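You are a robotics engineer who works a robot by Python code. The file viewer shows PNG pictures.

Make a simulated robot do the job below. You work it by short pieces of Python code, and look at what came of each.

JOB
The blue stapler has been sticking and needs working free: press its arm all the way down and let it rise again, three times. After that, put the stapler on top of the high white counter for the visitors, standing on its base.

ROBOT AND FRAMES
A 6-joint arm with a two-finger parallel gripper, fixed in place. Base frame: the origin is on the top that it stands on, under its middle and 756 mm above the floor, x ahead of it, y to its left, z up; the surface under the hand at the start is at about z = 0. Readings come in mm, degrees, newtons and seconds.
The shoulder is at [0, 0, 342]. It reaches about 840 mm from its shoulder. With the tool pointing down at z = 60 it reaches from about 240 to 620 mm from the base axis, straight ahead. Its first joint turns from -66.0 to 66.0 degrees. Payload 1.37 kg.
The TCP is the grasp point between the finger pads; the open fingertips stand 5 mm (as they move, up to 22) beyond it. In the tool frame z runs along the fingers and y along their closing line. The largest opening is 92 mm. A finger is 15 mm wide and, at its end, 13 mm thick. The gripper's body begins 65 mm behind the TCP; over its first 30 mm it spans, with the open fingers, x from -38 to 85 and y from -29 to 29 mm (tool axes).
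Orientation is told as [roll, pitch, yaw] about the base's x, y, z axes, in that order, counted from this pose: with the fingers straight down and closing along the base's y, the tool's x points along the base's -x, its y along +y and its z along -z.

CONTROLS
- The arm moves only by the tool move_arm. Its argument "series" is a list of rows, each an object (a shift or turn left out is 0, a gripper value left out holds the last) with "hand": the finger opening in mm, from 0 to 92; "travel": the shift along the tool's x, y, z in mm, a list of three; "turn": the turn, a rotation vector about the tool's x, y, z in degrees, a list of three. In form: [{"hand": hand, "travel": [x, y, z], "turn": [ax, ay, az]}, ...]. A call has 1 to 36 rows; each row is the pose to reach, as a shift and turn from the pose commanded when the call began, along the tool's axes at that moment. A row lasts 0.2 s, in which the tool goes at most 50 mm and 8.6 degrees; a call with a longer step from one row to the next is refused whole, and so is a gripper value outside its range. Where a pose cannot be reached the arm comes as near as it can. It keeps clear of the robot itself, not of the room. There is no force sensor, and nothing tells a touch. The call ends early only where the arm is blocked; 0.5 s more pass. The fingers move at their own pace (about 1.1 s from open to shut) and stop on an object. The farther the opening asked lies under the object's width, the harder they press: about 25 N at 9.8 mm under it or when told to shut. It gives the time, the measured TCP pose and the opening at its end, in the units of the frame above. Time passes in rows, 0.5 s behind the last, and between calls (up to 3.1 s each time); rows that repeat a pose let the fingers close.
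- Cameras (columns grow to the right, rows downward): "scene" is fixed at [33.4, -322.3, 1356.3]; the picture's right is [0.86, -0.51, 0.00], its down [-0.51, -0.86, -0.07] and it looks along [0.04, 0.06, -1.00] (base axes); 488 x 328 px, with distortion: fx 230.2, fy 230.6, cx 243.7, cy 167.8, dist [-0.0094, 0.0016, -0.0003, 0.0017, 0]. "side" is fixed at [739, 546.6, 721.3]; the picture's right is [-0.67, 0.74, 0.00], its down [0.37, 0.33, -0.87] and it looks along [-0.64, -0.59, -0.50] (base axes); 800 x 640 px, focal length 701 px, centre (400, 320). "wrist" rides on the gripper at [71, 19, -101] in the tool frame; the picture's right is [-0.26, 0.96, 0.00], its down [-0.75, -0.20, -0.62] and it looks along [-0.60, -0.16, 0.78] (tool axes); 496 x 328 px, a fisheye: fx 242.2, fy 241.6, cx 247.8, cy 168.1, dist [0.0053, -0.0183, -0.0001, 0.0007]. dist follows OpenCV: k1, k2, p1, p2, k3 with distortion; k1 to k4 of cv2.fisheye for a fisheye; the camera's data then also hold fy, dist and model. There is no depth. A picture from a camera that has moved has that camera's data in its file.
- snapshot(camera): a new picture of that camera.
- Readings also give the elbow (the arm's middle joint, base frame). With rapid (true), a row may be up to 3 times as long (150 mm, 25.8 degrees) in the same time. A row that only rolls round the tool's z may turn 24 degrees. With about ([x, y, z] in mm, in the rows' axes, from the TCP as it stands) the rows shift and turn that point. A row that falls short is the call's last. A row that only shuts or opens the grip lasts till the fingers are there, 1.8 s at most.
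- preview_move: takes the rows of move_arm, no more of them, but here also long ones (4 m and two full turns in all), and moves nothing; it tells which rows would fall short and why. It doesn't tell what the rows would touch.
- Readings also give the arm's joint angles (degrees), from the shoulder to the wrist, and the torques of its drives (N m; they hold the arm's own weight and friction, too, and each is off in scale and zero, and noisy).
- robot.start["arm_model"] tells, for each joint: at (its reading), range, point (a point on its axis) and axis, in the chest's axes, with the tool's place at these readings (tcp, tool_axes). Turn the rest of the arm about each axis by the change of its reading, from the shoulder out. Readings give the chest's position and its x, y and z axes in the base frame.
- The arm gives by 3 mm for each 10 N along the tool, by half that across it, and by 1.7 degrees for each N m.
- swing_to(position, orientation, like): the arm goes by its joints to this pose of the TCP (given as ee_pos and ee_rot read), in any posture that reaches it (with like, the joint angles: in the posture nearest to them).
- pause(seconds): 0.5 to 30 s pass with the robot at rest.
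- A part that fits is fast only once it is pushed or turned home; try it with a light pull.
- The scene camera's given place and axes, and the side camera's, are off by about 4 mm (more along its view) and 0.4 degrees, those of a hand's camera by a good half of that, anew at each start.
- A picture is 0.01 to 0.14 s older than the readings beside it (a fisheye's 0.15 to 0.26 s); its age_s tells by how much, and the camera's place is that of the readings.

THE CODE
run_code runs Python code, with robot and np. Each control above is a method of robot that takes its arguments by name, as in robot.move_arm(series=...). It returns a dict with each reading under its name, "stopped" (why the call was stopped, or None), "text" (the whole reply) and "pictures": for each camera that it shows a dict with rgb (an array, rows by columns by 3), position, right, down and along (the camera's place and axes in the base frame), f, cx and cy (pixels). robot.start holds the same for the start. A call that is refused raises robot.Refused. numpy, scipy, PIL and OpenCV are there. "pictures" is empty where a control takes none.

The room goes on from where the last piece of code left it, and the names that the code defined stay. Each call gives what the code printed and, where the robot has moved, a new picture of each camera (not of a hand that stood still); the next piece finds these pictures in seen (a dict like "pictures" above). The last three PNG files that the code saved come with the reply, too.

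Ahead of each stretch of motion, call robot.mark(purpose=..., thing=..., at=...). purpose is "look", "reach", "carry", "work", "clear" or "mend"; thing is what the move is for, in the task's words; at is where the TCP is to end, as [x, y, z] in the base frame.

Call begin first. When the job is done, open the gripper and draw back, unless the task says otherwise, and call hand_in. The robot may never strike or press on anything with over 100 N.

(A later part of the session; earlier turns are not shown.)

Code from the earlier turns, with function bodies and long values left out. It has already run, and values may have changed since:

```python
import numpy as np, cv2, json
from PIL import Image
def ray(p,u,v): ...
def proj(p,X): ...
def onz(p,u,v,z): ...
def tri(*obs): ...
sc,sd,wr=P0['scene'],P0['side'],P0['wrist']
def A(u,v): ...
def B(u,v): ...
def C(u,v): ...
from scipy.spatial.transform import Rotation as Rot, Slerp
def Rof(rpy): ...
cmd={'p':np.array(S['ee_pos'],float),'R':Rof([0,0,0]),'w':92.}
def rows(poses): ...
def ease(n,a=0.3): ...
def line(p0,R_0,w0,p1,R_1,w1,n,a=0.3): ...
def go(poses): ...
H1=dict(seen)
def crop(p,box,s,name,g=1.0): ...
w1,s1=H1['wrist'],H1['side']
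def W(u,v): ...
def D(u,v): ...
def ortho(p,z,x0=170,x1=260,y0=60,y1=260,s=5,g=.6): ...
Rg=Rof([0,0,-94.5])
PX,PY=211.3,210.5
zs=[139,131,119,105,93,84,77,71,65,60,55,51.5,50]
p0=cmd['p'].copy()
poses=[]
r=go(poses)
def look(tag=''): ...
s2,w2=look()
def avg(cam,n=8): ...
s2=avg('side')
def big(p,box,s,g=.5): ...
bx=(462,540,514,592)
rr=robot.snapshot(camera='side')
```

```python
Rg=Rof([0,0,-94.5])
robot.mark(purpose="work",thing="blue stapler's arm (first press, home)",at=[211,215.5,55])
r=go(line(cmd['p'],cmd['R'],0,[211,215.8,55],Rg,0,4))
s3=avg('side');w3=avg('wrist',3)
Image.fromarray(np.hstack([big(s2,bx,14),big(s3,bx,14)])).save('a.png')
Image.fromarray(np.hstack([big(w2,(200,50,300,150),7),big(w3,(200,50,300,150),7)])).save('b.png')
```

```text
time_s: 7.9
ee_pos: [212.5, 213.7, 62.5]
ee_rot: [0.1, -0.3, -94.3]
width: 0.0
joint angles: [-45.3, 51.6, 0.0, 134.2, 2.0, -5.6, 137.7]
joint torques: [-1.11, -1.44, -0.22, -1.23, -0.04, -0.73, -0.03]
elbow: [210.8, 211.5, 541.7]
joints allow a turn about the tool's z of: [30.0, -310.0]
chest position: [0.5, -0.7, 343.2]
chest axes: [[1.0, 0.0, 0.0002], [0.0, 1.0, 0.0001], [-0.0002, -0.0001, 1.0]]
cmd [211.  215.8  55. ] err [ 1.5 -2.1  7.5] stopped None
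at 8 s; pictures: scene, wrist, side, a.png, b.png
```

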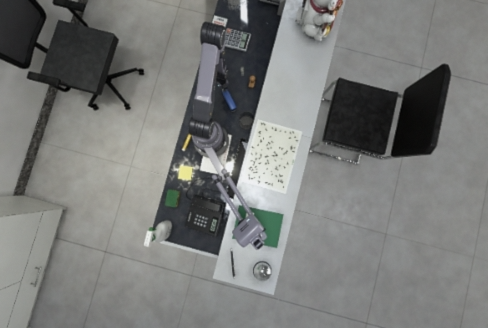

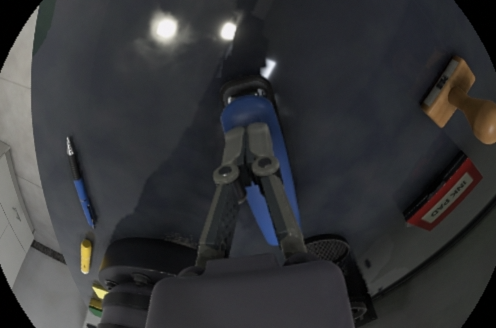

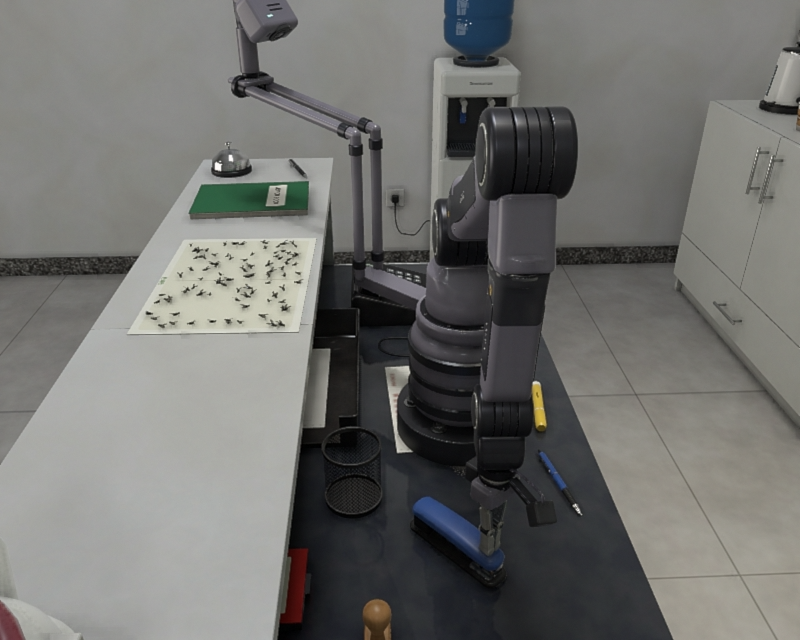

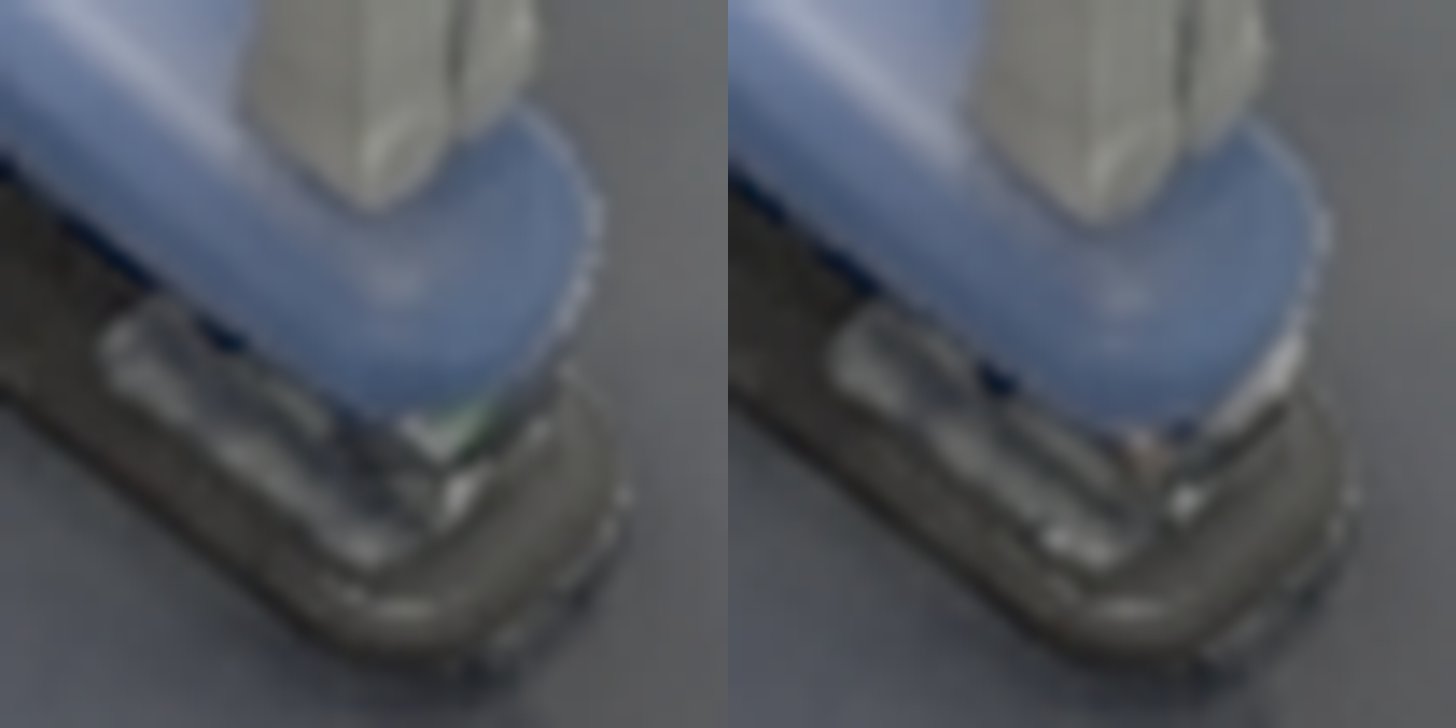

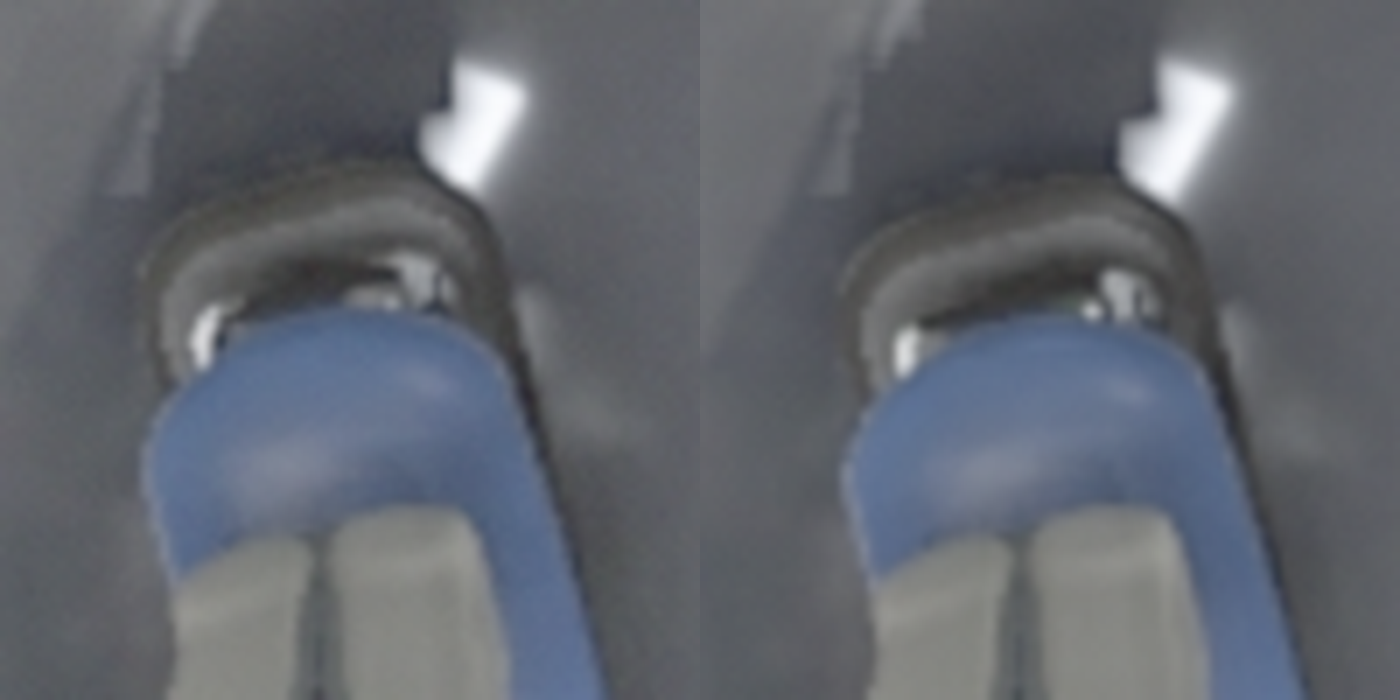

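```python
def Sx(u,v):return (462+(u+.5)/14-.5,540+(v+.5)/14-.5)
def Wx(u,v):return (200+(u+.5)/7-.5,50+(v+.5)/7-.5)
print('anvil+',tri((w3,*Wx(440,275)),(s3,*Sx(372,568))))
print('anvil-',tri((w3,*Wx(197,330)),(s3,*Sx(555,415))))
for q in [(437,490),(432,515)]:print('mag+',tri((w3,*Wx(400,300)),(s3,*Sx(*q))))
print('mag-',tri((w3,*Wx(222,335)),(s3,*Sx(567,395))))
# side view rectified on the stapler's +x flank
def flank(p,xoff,s=8,g=.45):
    a=np.array([np.cos(np.radians(86.2)),np.sin(np.radians(86.2)),0]);n=np.array([a[1],-a[0],0])
    o=np.array([214.,230,0])+n*xoff
    ts,zs=np.meshgrid(np.arange(-160,20,1/s),np.arange(65,-5,-1/s))
    X=o+ts.ravel()[:,None]*a+zs.ravel()[:,None]*np.array([0,0,1])
    uv=proj(p,X).astype(np.float32)
    im=cv2.remap((255*(p['rgb']/255.)**g).astype(np.uint8),uv[:,0].reshape(ts.shape),uv[:,1].reshape(ts.shape),cv2.INTER_CUBIC)
    for z in range(0,65,10):
        cv2.putText(im,str(z),(0,(65-z)*s+4),0,.45,(255,255,0))
        for t in range(-150,20,10):cv2.circle(im,((t+160)*s,(65-z)*s),1,(255,255,0),-1)
    return im
Image.fromarray(np.vstack([flank(s1,10),flank(s3,10)])).save('a.png')
w3=avg('wrist',8)
Image.fromarray(big(w3,(215,70,280,120),18)).save('b.png')
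```

```text
anvil+ (array([226.6, 226.9,  11.5]), [0.4, 0.4])
anvil- (array([203.3, 230. ,  13.4]), [0.4, 0.4])
mag+ (array([223.1, 230.1,  21.5]), [0.2, 0.2])
mag+ (array([222.7, 229.1,  17.6]), [0.6, 0.6])
mag- (array([206.9, 232.4,  21.7]), [0.3, 0.3])
at 8 s; pictures: a.png, b.png
```

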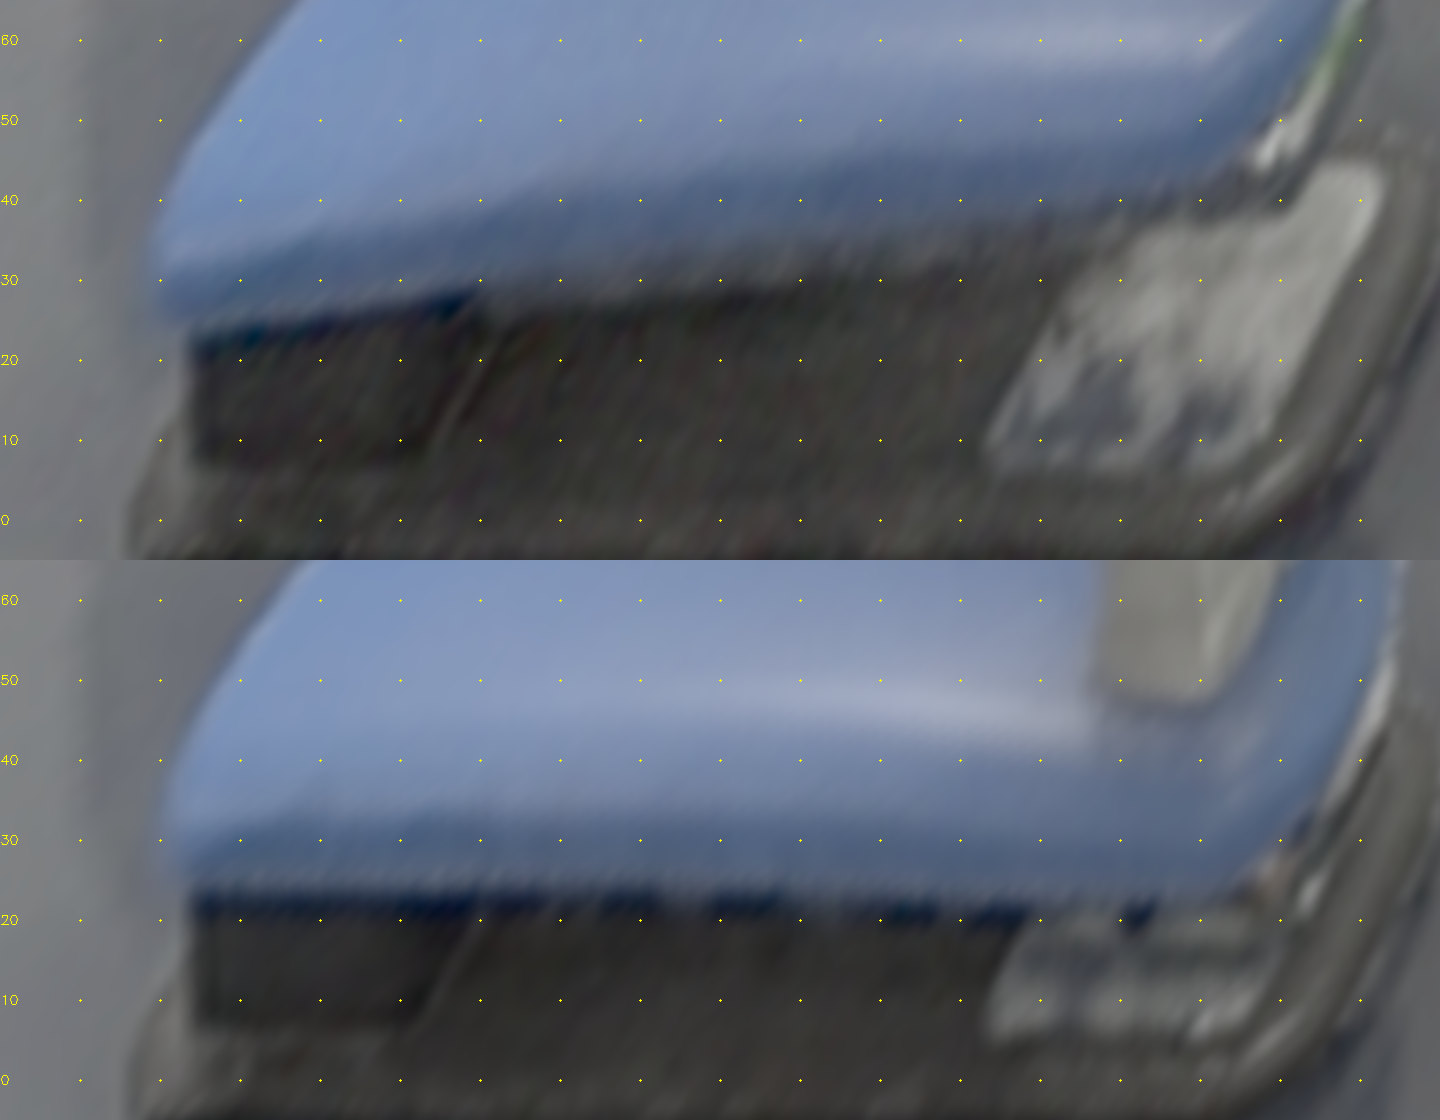

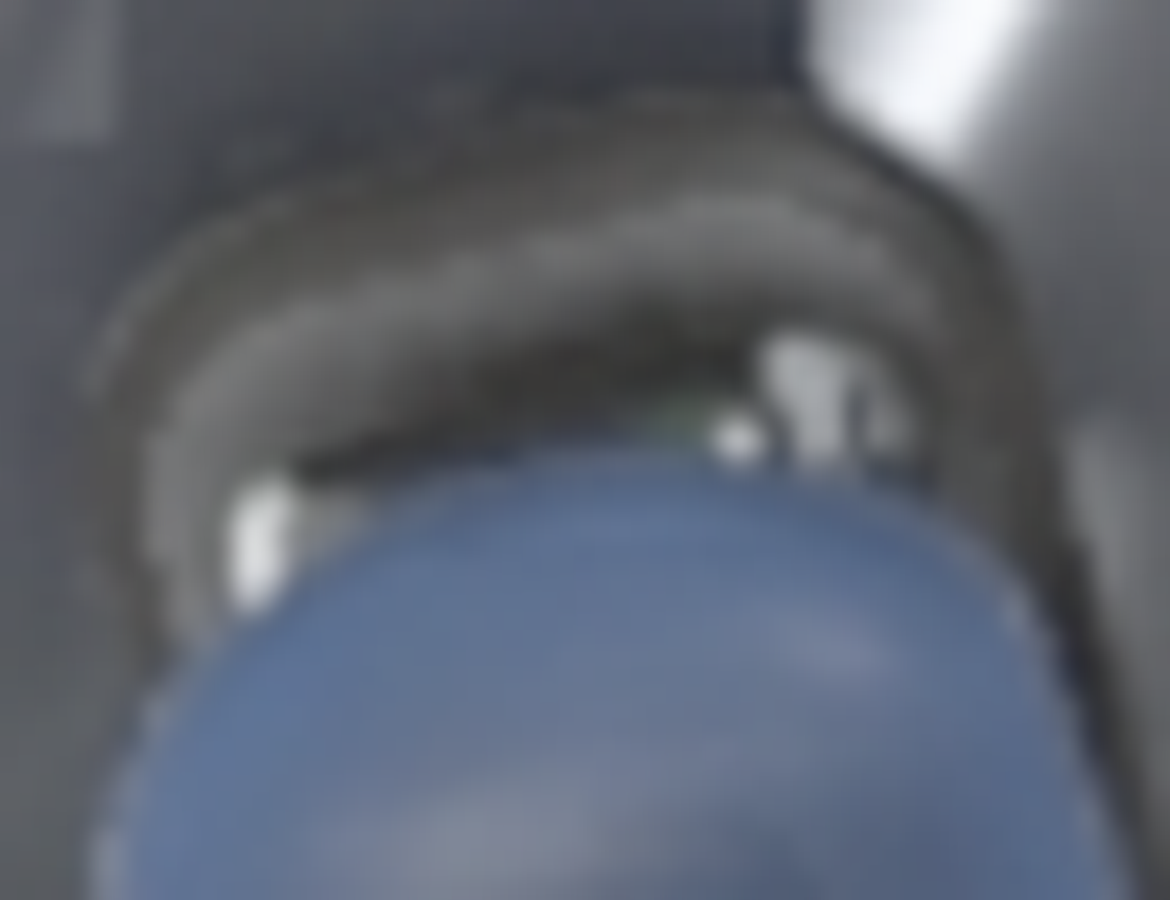

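```python
robot.mark(purpose="work",thing="blue stapler's arm (first press, home)",at=[211,215.8,48])
r=go([(np.array([211,215.8,z]),Rg,0) for z in (51.5,48)])
s4=avg('side');w4=avg('wrist',4)
Image.fromarray(np.vstack([flank(s3,10),flank(s4,10)])).save('a.png')
Image.fromarray(np.hstack([big(s3,bx,14),big(s4,bx,14)])).save('b.png')
```

```text
time_s: 8.8
ee_pos: [211.1, 213.5, 64.9]
ee_rot: [0.0, -0.4, -94.3]
width: 0.0
joint angles: [-45.5, 51.4, 0.0, 134.2, 2.8, -5.2, 137.0]
joint torques: [1.06, -7.84, -0.06, -0.05, -0.04, -0.09, 0.05]
elbow: [209.4, 210.4, 542.2]
joints allow a turn about the tool's z of: [40.0, -310.0]
chest position: [0.5, -0.7, 343.2]
chest axes: [[1.0, 0.0, 0.0], [0.0, 1.0, 0.0], [0.0, 0.0, 1.0]]
stopped in row 2: the arm was blocked; the commanded pose is now the measured one
cmd [211.  215.8  48. ] err [ 0.1 -2.3 16.9] stopped stopped in row 2: the arm was blocked; the commanded pose is now the measured one
at 9 s; pictures: scene, wrist, side, a.png, b.png
```

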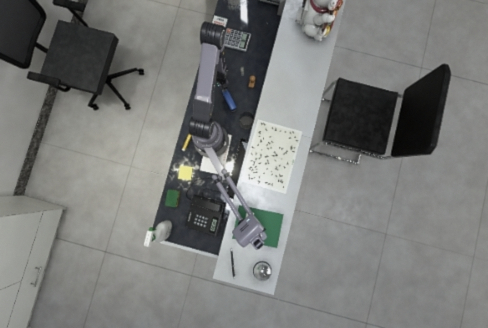

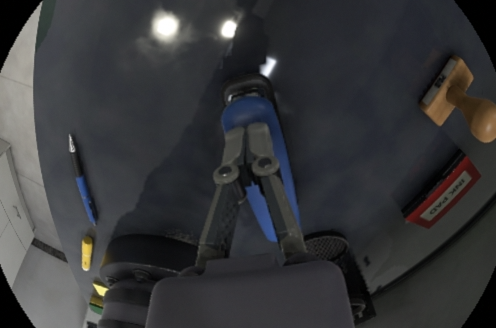

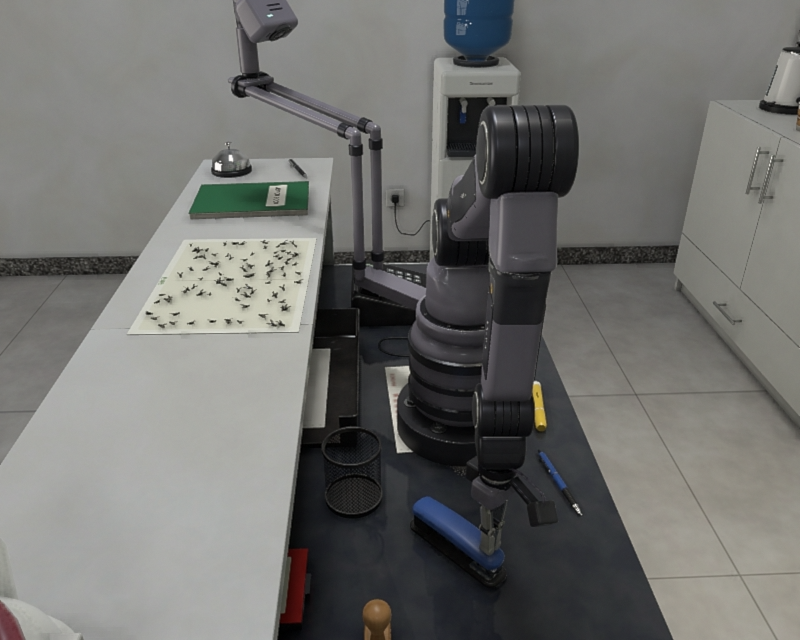

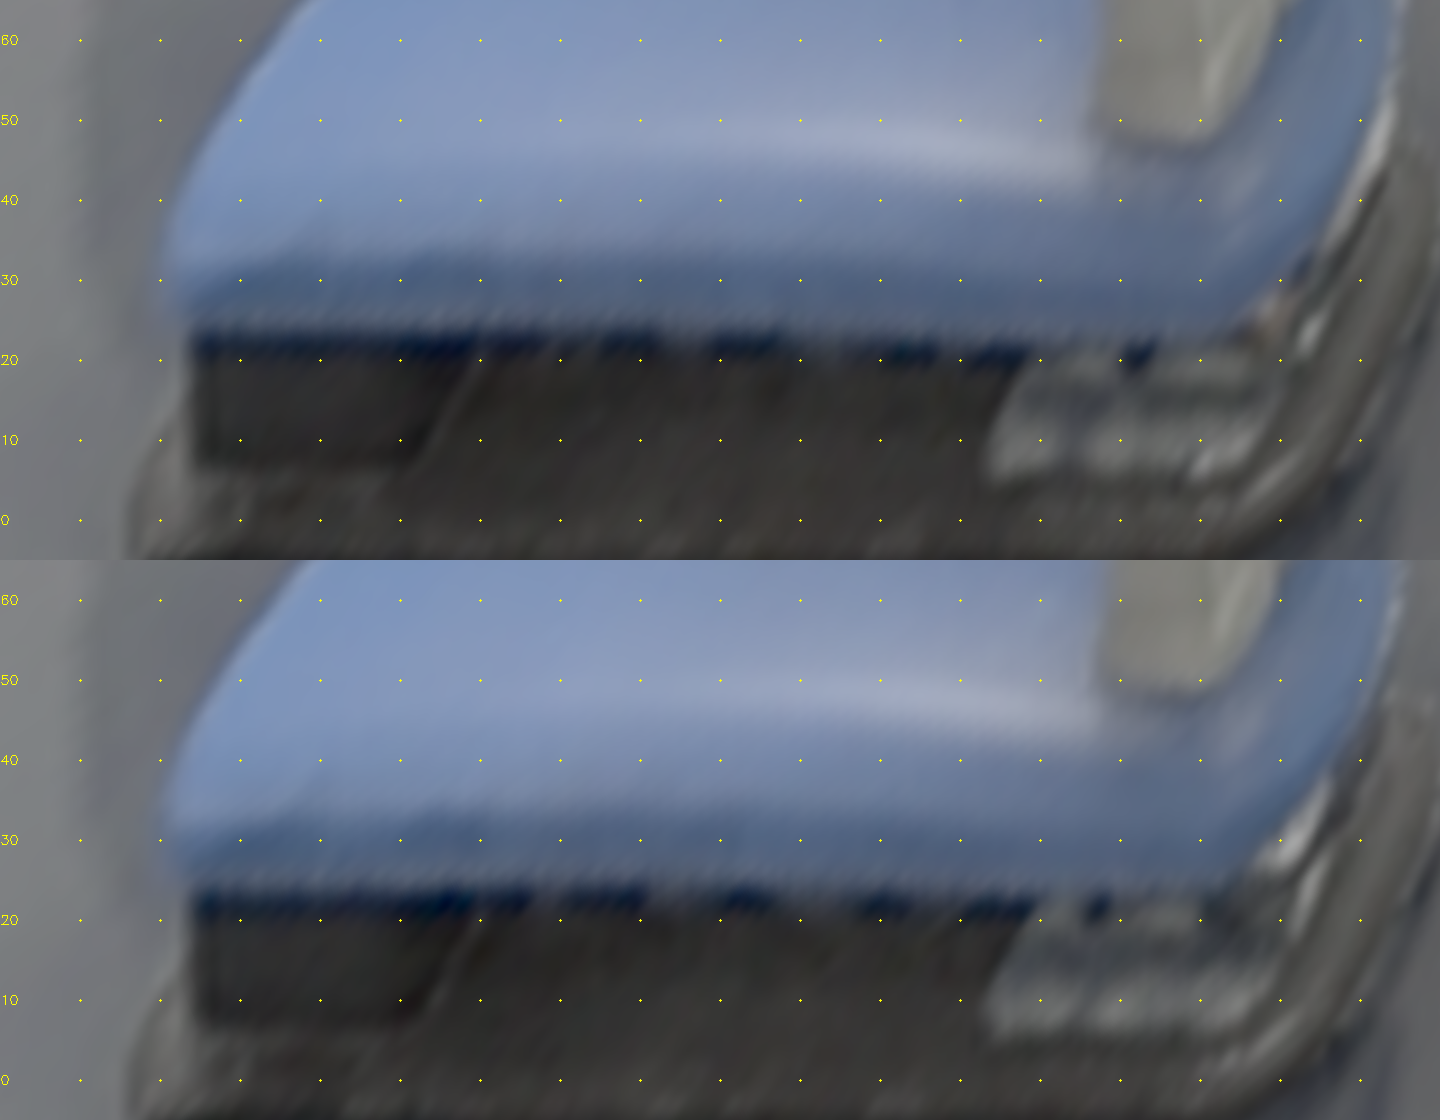

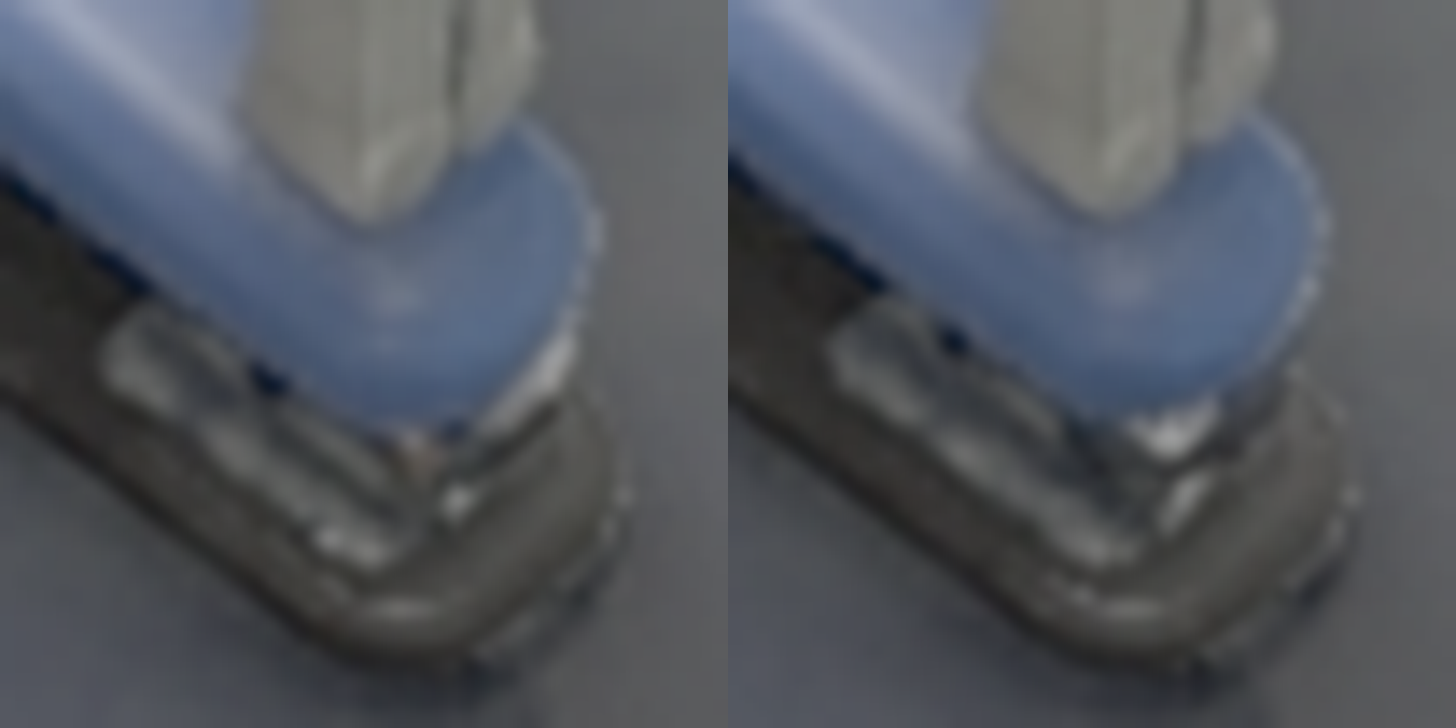

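```python
cmd['p']=np.array([211.3,213.6,63.0]);cmd['R']=Rof([0.1,-0.3,-94.3])
robot.mark(purpose="work",thing="blue stapler's arm (let it rise, 1)",at=[211.3,210,90])
r=go(line(cmd['p'],cmd['R'],0,[211.3,210,90],Rg,0,5))
s5=avg('side',4)
Image.fromarray(np.vstack([flank(s1,10),flank(s5,10)])).save('a.png')
```

```text
time_s: 10.1
ee_pos: [212.7, 209.2, 92.0]
ee_rot: [-0.1, -0.4, -94.3]
width: 0.0
joint angles: [-44.7, 46.2, 0.0, 136.0, 5.9, -1.9, 133.1]
joint torques: [0.08, -8.68, -0.09, -0.75, 0.01, 0.01, 0.01]
elbow: [199.2, 197.4, 568.9]
joints allow a turn about the tool's z of: [50.0, -330.0]
chest position: [0.5, -0.7, 343.2]
chest axes: [[1.0, 0.0, 0.0], [0.0, 1.0, 0.0], [0.0, 0.0, 1.0]]
cmd [211.3 210.   90. ] err [ 1.4 -0.8  2. ] stopped None
at 10 s; pictures: scene, wrist, side, a.png
```

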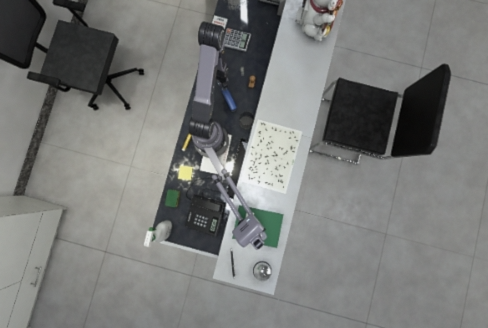

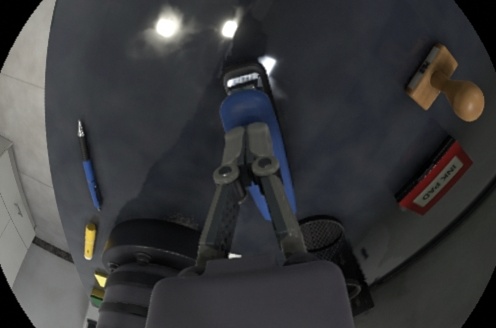

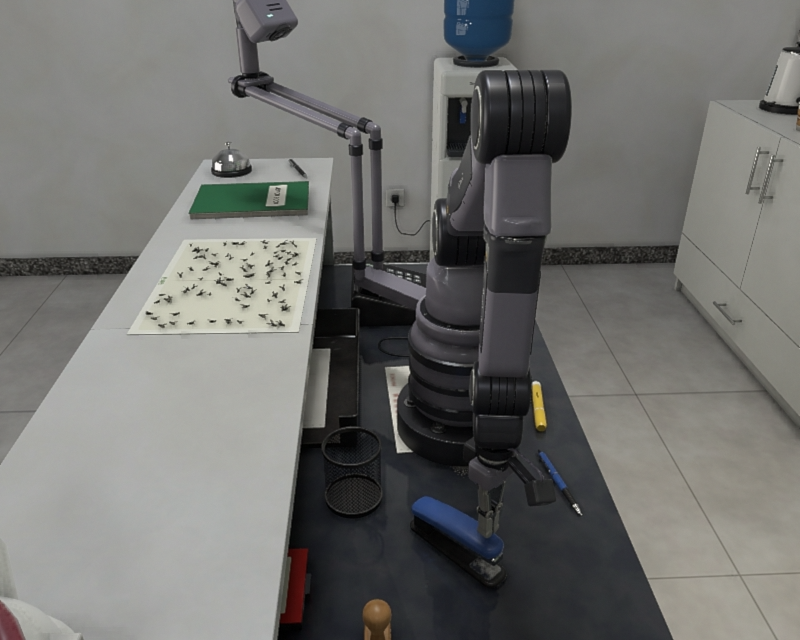

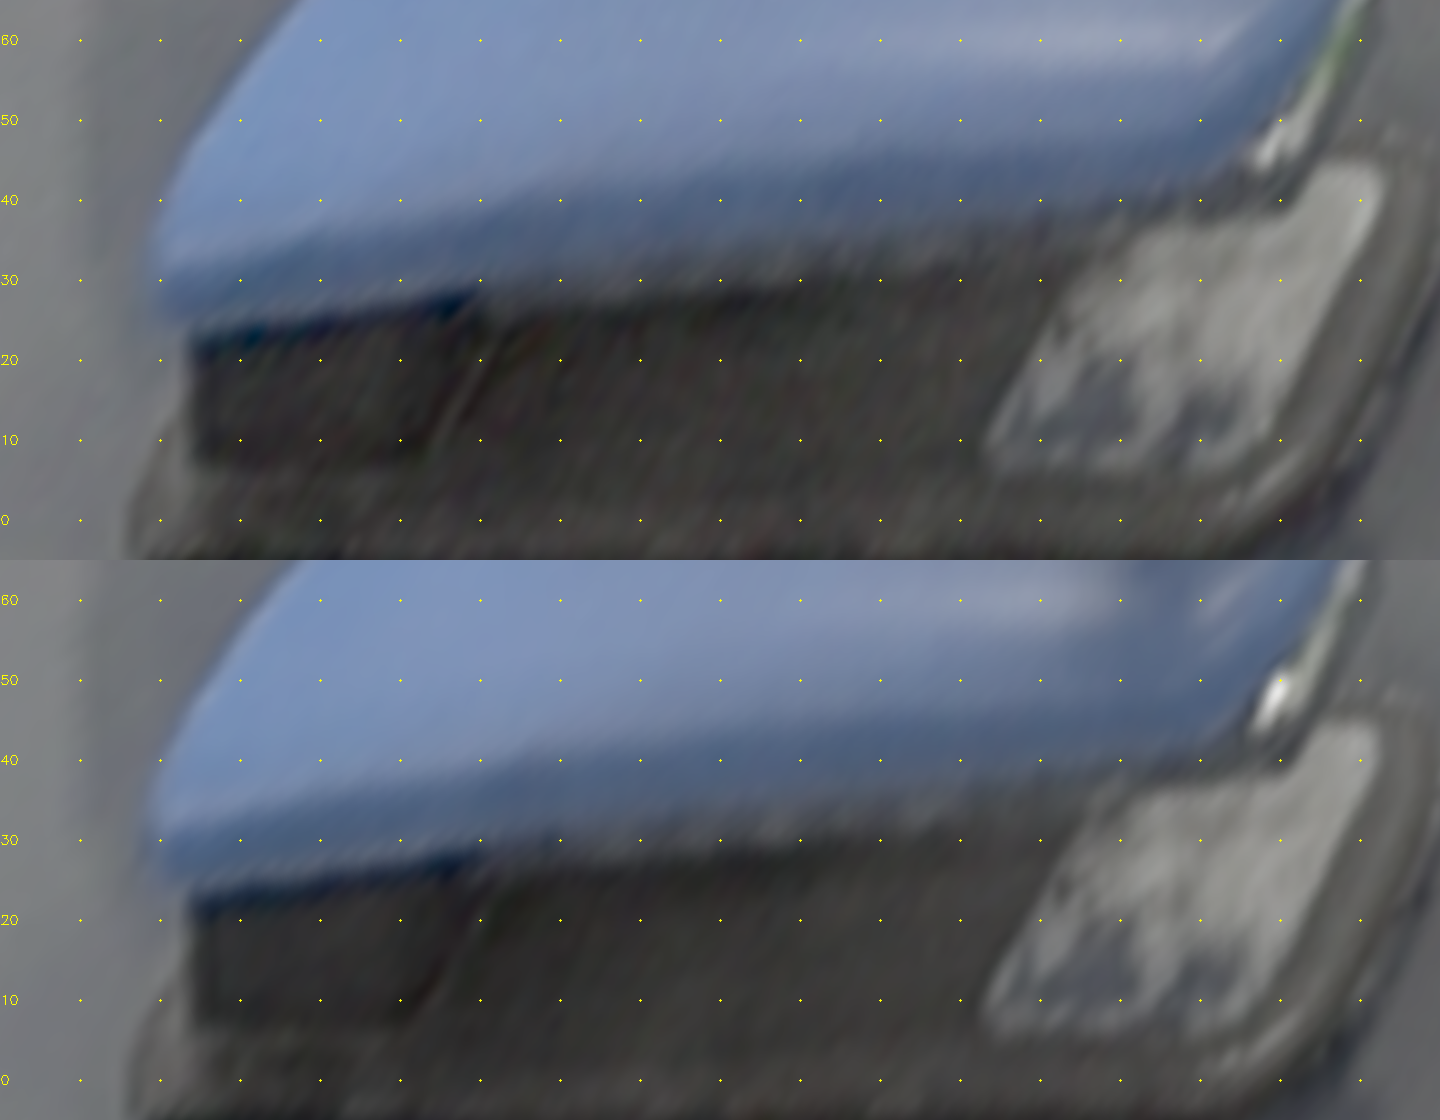

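```python
cmd['p']=cmd['p']+np.array([0.7,-0.4,1.5])
def stroke(z0,z1,n):
    out=[]
    for s in ease(n,0.35):
        z=z0+(z1-z0)*s
        out.append((np.array([211.7,209.8+3.6*np.clip((82-z)/19.5,0,1),z]),Rg,0))
    return out
robot.mark(purpose="work",thing="blue stapler's arm (second press)",at=[211.7,213.4,52.5])
r=go(stroke(cmd['p'][2],52.5,8))
s6=avg('side')
Image.fromarray(np.vstack([flank(s3,10),flank(s6,10)])).save('a.png')
def capedge(p):
    a=np.array([np.cos(np.radians(86.2)),np.sin(np.radians(86.2)),0]);n=np.array([a[1],-a[0],0]);o=np.array([214.,230,0])+n*10
    ts,zs=np.meshgrid(np.arange(-100,-40,.5),np.arange(10,45,.1))
    uv=proj(p,o+ts.ravel()[:,None]*a+zs.ravel()[:,None]*np.array([0,0,1])).astype(np.float32)
    im=cv2.remap(p['rgb'].astype(np.float32),uv[:,0].reshape(ts.shape),uv[:,1].reshape(ts.shape),cv2.INTER_CUBIC)
    g=im[...,2].mean(1);d=np.gradient(cv2.GaussianBlur(g[:,None],(0,0),6)[:,0]);return zs[np.argmax(d[:220]),0].round(2)
def shift(p,q,box):
    f=lambda a:cv2.cvtColor(a['rgb'][box[1]:box[3],box[0]:box[2]].astype(np.float32),cv2.COLOR_RGB2GRAY)
    M=np.eye(2,3,dtype=np.float32);cv2.findTransformECC(f(p),f(q),M,cv2.MOTION_TRANSLATION,(3,200,1e-6),None,3);return M[:,2].round(2)
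for nme,p in (('s2',s2),('s3',s3),('s4',s4),('s6',s6)):print(nme,capedge(p),shift(s3,p,(478,520,504,556)))
```

```text
time_s: 11.8
ee_pos: [212.6, 213.2, 62.5]
ee_rot: [0.0, -0.8, -94.3]
width: 0.0
joint angles: [-45.4, 51.6, 0.0, 133.8, 5.4, -4.8, 134.4]
joint torques: [-2.2, -0.84, 0.03, -2.12, -0.21, -0.84, 0.04]
elbow: [210.6, 211.1, 539.5]
joints allow a turn about the tool's z of: [40.0, -310.0]
chest position: [0.5, -0.7, 343.2]
chest axes: [[1.0, 0.0, 0.0002], [0.0, 1.0, 0.0002], [-0.0002, -0.0002, 1.0]]
cmd [211.7 213.4  52.5] err [ 0.9 -0.2 10. ] stopped None
s2 24.6 [ 0.05 -1.11]
s3 23.8 [-0. -0.]
s4 24.5 [ 0.7  -0.43]
s6 23.8 [-0.24  0.42]
at 12 s; pictures: scene, wrist, side, a.png
```

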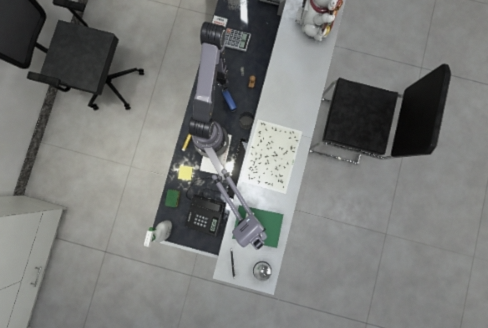

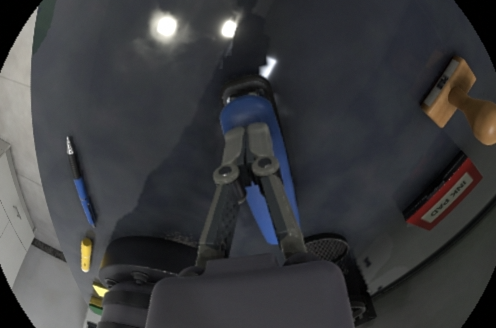

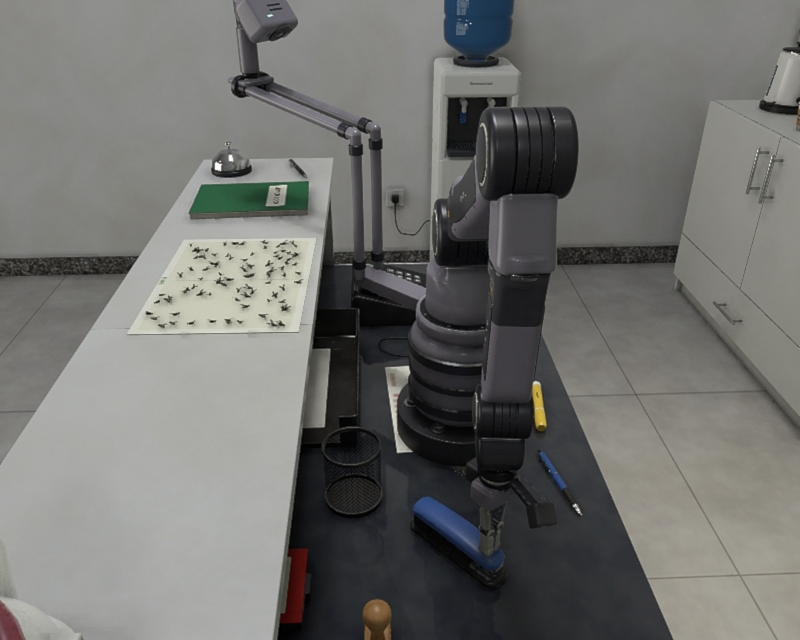

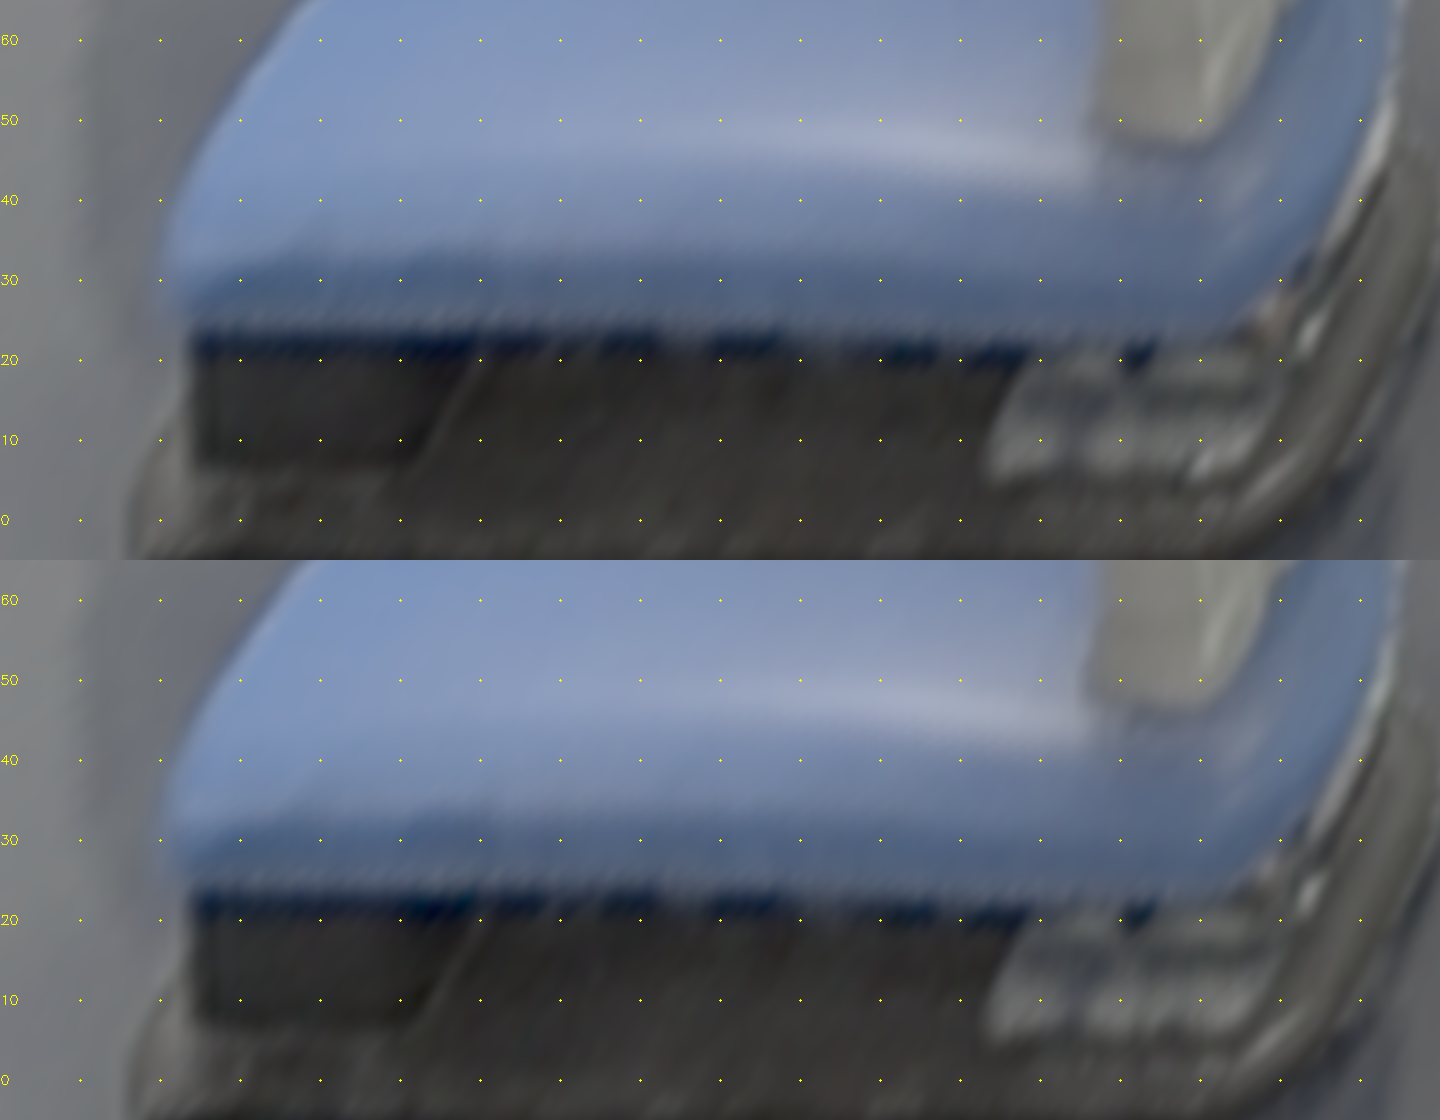

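```python
robot.mark(purpose="work",thing="blue stapler's arm (let it rise, 2)",at=[211.7,209.8,90])
r=go(stroke(cmd['p'][2],90,6))
s7=avg('side',3)
up=shift(s5,s7,(420,495,470,540));print('rise vs. first',up)
if abs(up).max()<0.6:
    robot.mark(purpose="work",thing="blue stapler's arm (third press)",at=[211.7,213.4,52.5])
    r=go(stroke(90,52.5,8))
s8=avg('side',4);print(capedge(s8))
Image.fromarray(np.vstack([flank(s7,10),flank(s8,10)])).save('a.png')
```

```text
time_s: 13.4
ee_pos: [211.7, 210.8, 89.7]
ee_rot: [-0.1, -0.5, -94.4]
width: 0.0
joint angles: [-44.9, 46.5, 0.0, 135.9, 5.3, -2.1, 133.9]
joint torques: [-0.37, -9.41, -0.21, -0.66, 0.06, 0.05, -0.03]
elbow: [197.6, 197.8, 569.0]
joints allow a turn about the tool's z of: [60.0, -320.0]
chest position: [0.5, -0.7, 343.2]
chest axes: [[1.0, 0.0, 0.0], [0.0, 1.0, 0.0], [0.0, 0.0, 1.0]]
cmd [211.7 209.8  90. ] err [ 0.   1.  -0.3] stopped None
rise vs. first [-0.18 -0.1 ]
time_s: 15.7
ee_pos: [210.9, 213.1, 64.7]
ee_rot: [0.2, -0.7, -94.3]
width: 0.0
joint angles: [-45.7, 51.3, 0.0, 134.3, 6.8, -5.2, 133.3]
joint torques: [-0.06, -7.92, 0.0, -0.29, -0.09, -0.04, 0.07]
elbow: [209.0, 213.6, 542.5]
joints allow a turn about the tool's z of: [40.0, -310.0]
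chest position: [0.5, -0.7, 343.2]
chest axes: [[1.0, 0.0, 0.0], [0.0, 1.0, 0.0], [0.0, 0.0, 1.0]]
stopped in row 8: the arm was blocked; the commanded pose is now the measured one
cmd [211.7 213.4  52.5] err [-0.8 -0.3 12.2] stopped stopped in row 8: the arm was blocked; the commanded pose is now the measured one
24.8
at 16 s; pictures: scene, wrist, side, a.png
```

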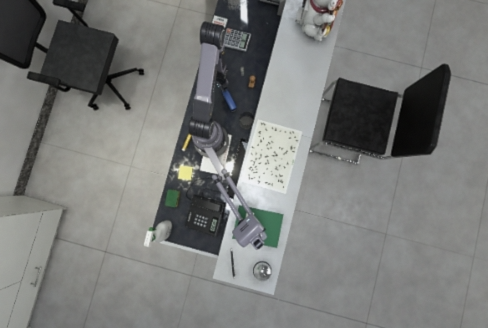

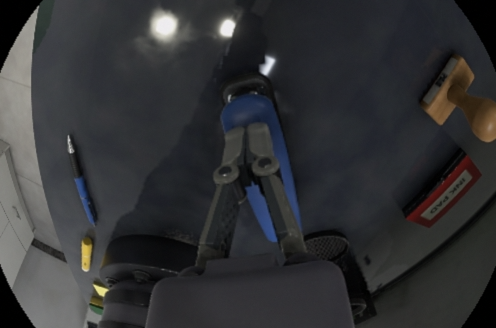

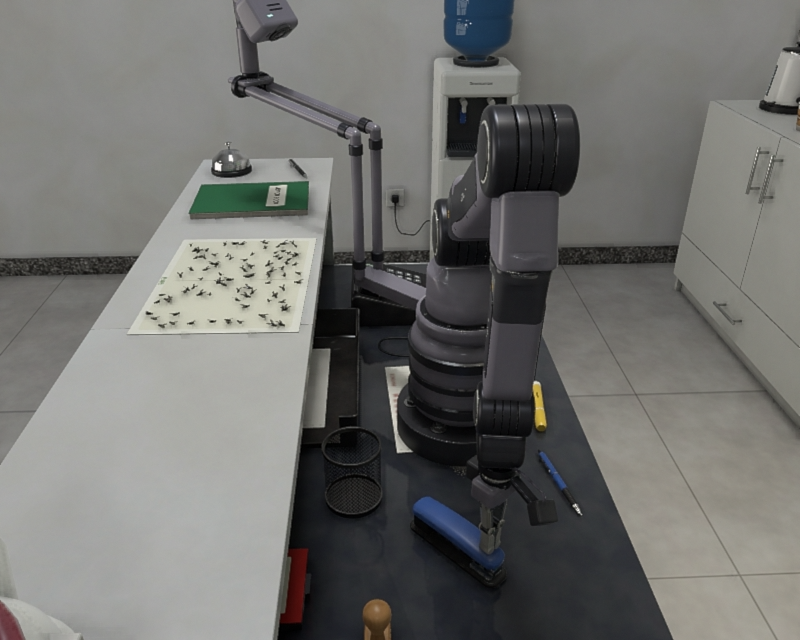

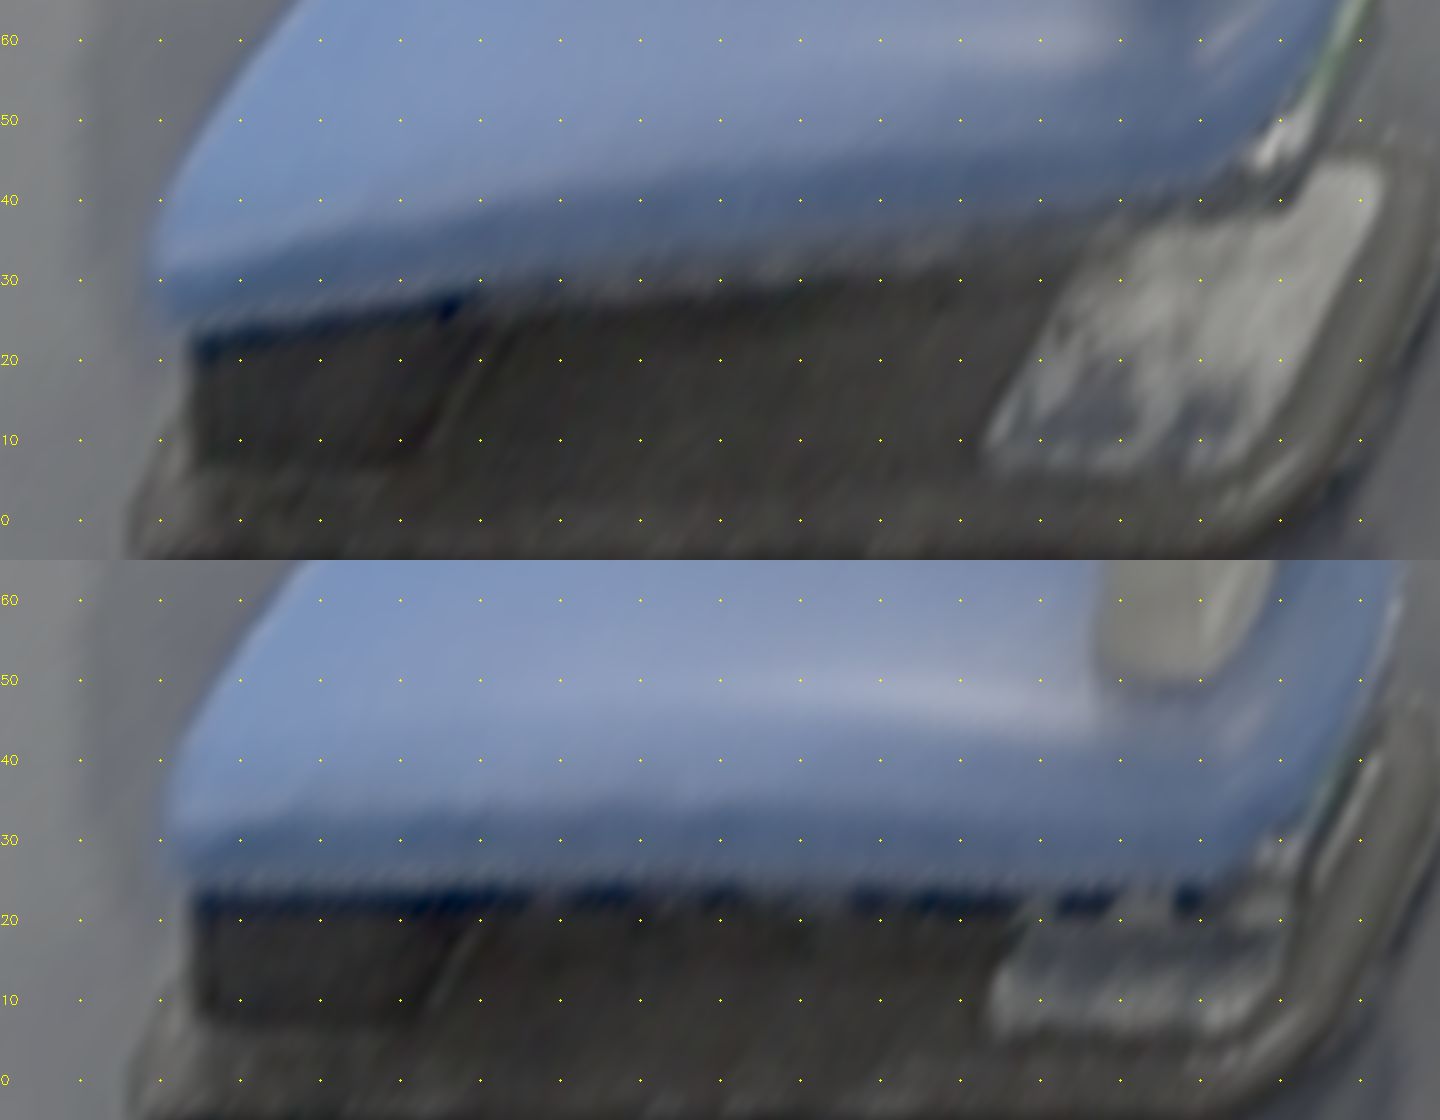

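```python
cmd['p']=np.array([211.2,213.3,64.0]);cmd['R']=Rof([0.1,-0.6,-94.3])
Rg=Rof([0,0,-94])
wp=[(211.3,213,66,0),(211.4,211.8,72,0),(211.4,210.3,80,0),(211.3,208,88,0),(211,202,94,15),(210.3,192,97,40),(209.5,180,96,62),(208.8,168,93,62),(208.3,160,90,62),(208.1,157,88,62)]
sl=Slerp([0,1],Rot.from_matrix([cmd['R'],Rg]))
poses=[(np.array(q[:3],float),sl((i+1)/len(wp)).as_matrix(),q[3]) for i,q in enumerate(wp)]
robot.mark(purpose="reach",thing="blue stapler (let its arm rise, 3, then over its middle)",at=[208,157,88])
r=go(poses)
s9=avg('side',3);w9=avg('wrist',3)
print('rise',shift(s5,s9,(470,545,510,590)))
Image.fromarray(np.hstack([ortho(w9,6),ortho(w9,35),ortho(w9,45)])).save('a.png')
Image.fromarray(big(w9,(130,0,370,240),4)).save('b.png')
```

```text
time_s: 18.0
ee_pos: [209.1, 157.1, 87.6]
ee_rot: [0.4, -0.1, -94.2]
width: 62.0
joint angles: [-37.2, 47.0, 0.0, 143.7, 2.1, -10.7, 129.5]
joint torques: [-0.31, -8.85, -0.13, 0.27, 0.09, -0.08, -0.04]
elbow: [223.8, 169.6, 560.9]
joints allow a turn about the tool's z of: [40.0, -300.0]
chest position: [0.5, -0.7, 343.2]
chest axes: [[1.0, 0.0, 0.0], [0.0, 1.0, 0.0], [0.0, 0.0, 1.0]]
cmd [208.1 157.   88. ] err [ 1.   0.1 -0.4] stopped None
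rise [0.07 0.19]
at 18 s; pictures: scene, wrist, side, a.png, b.png
```

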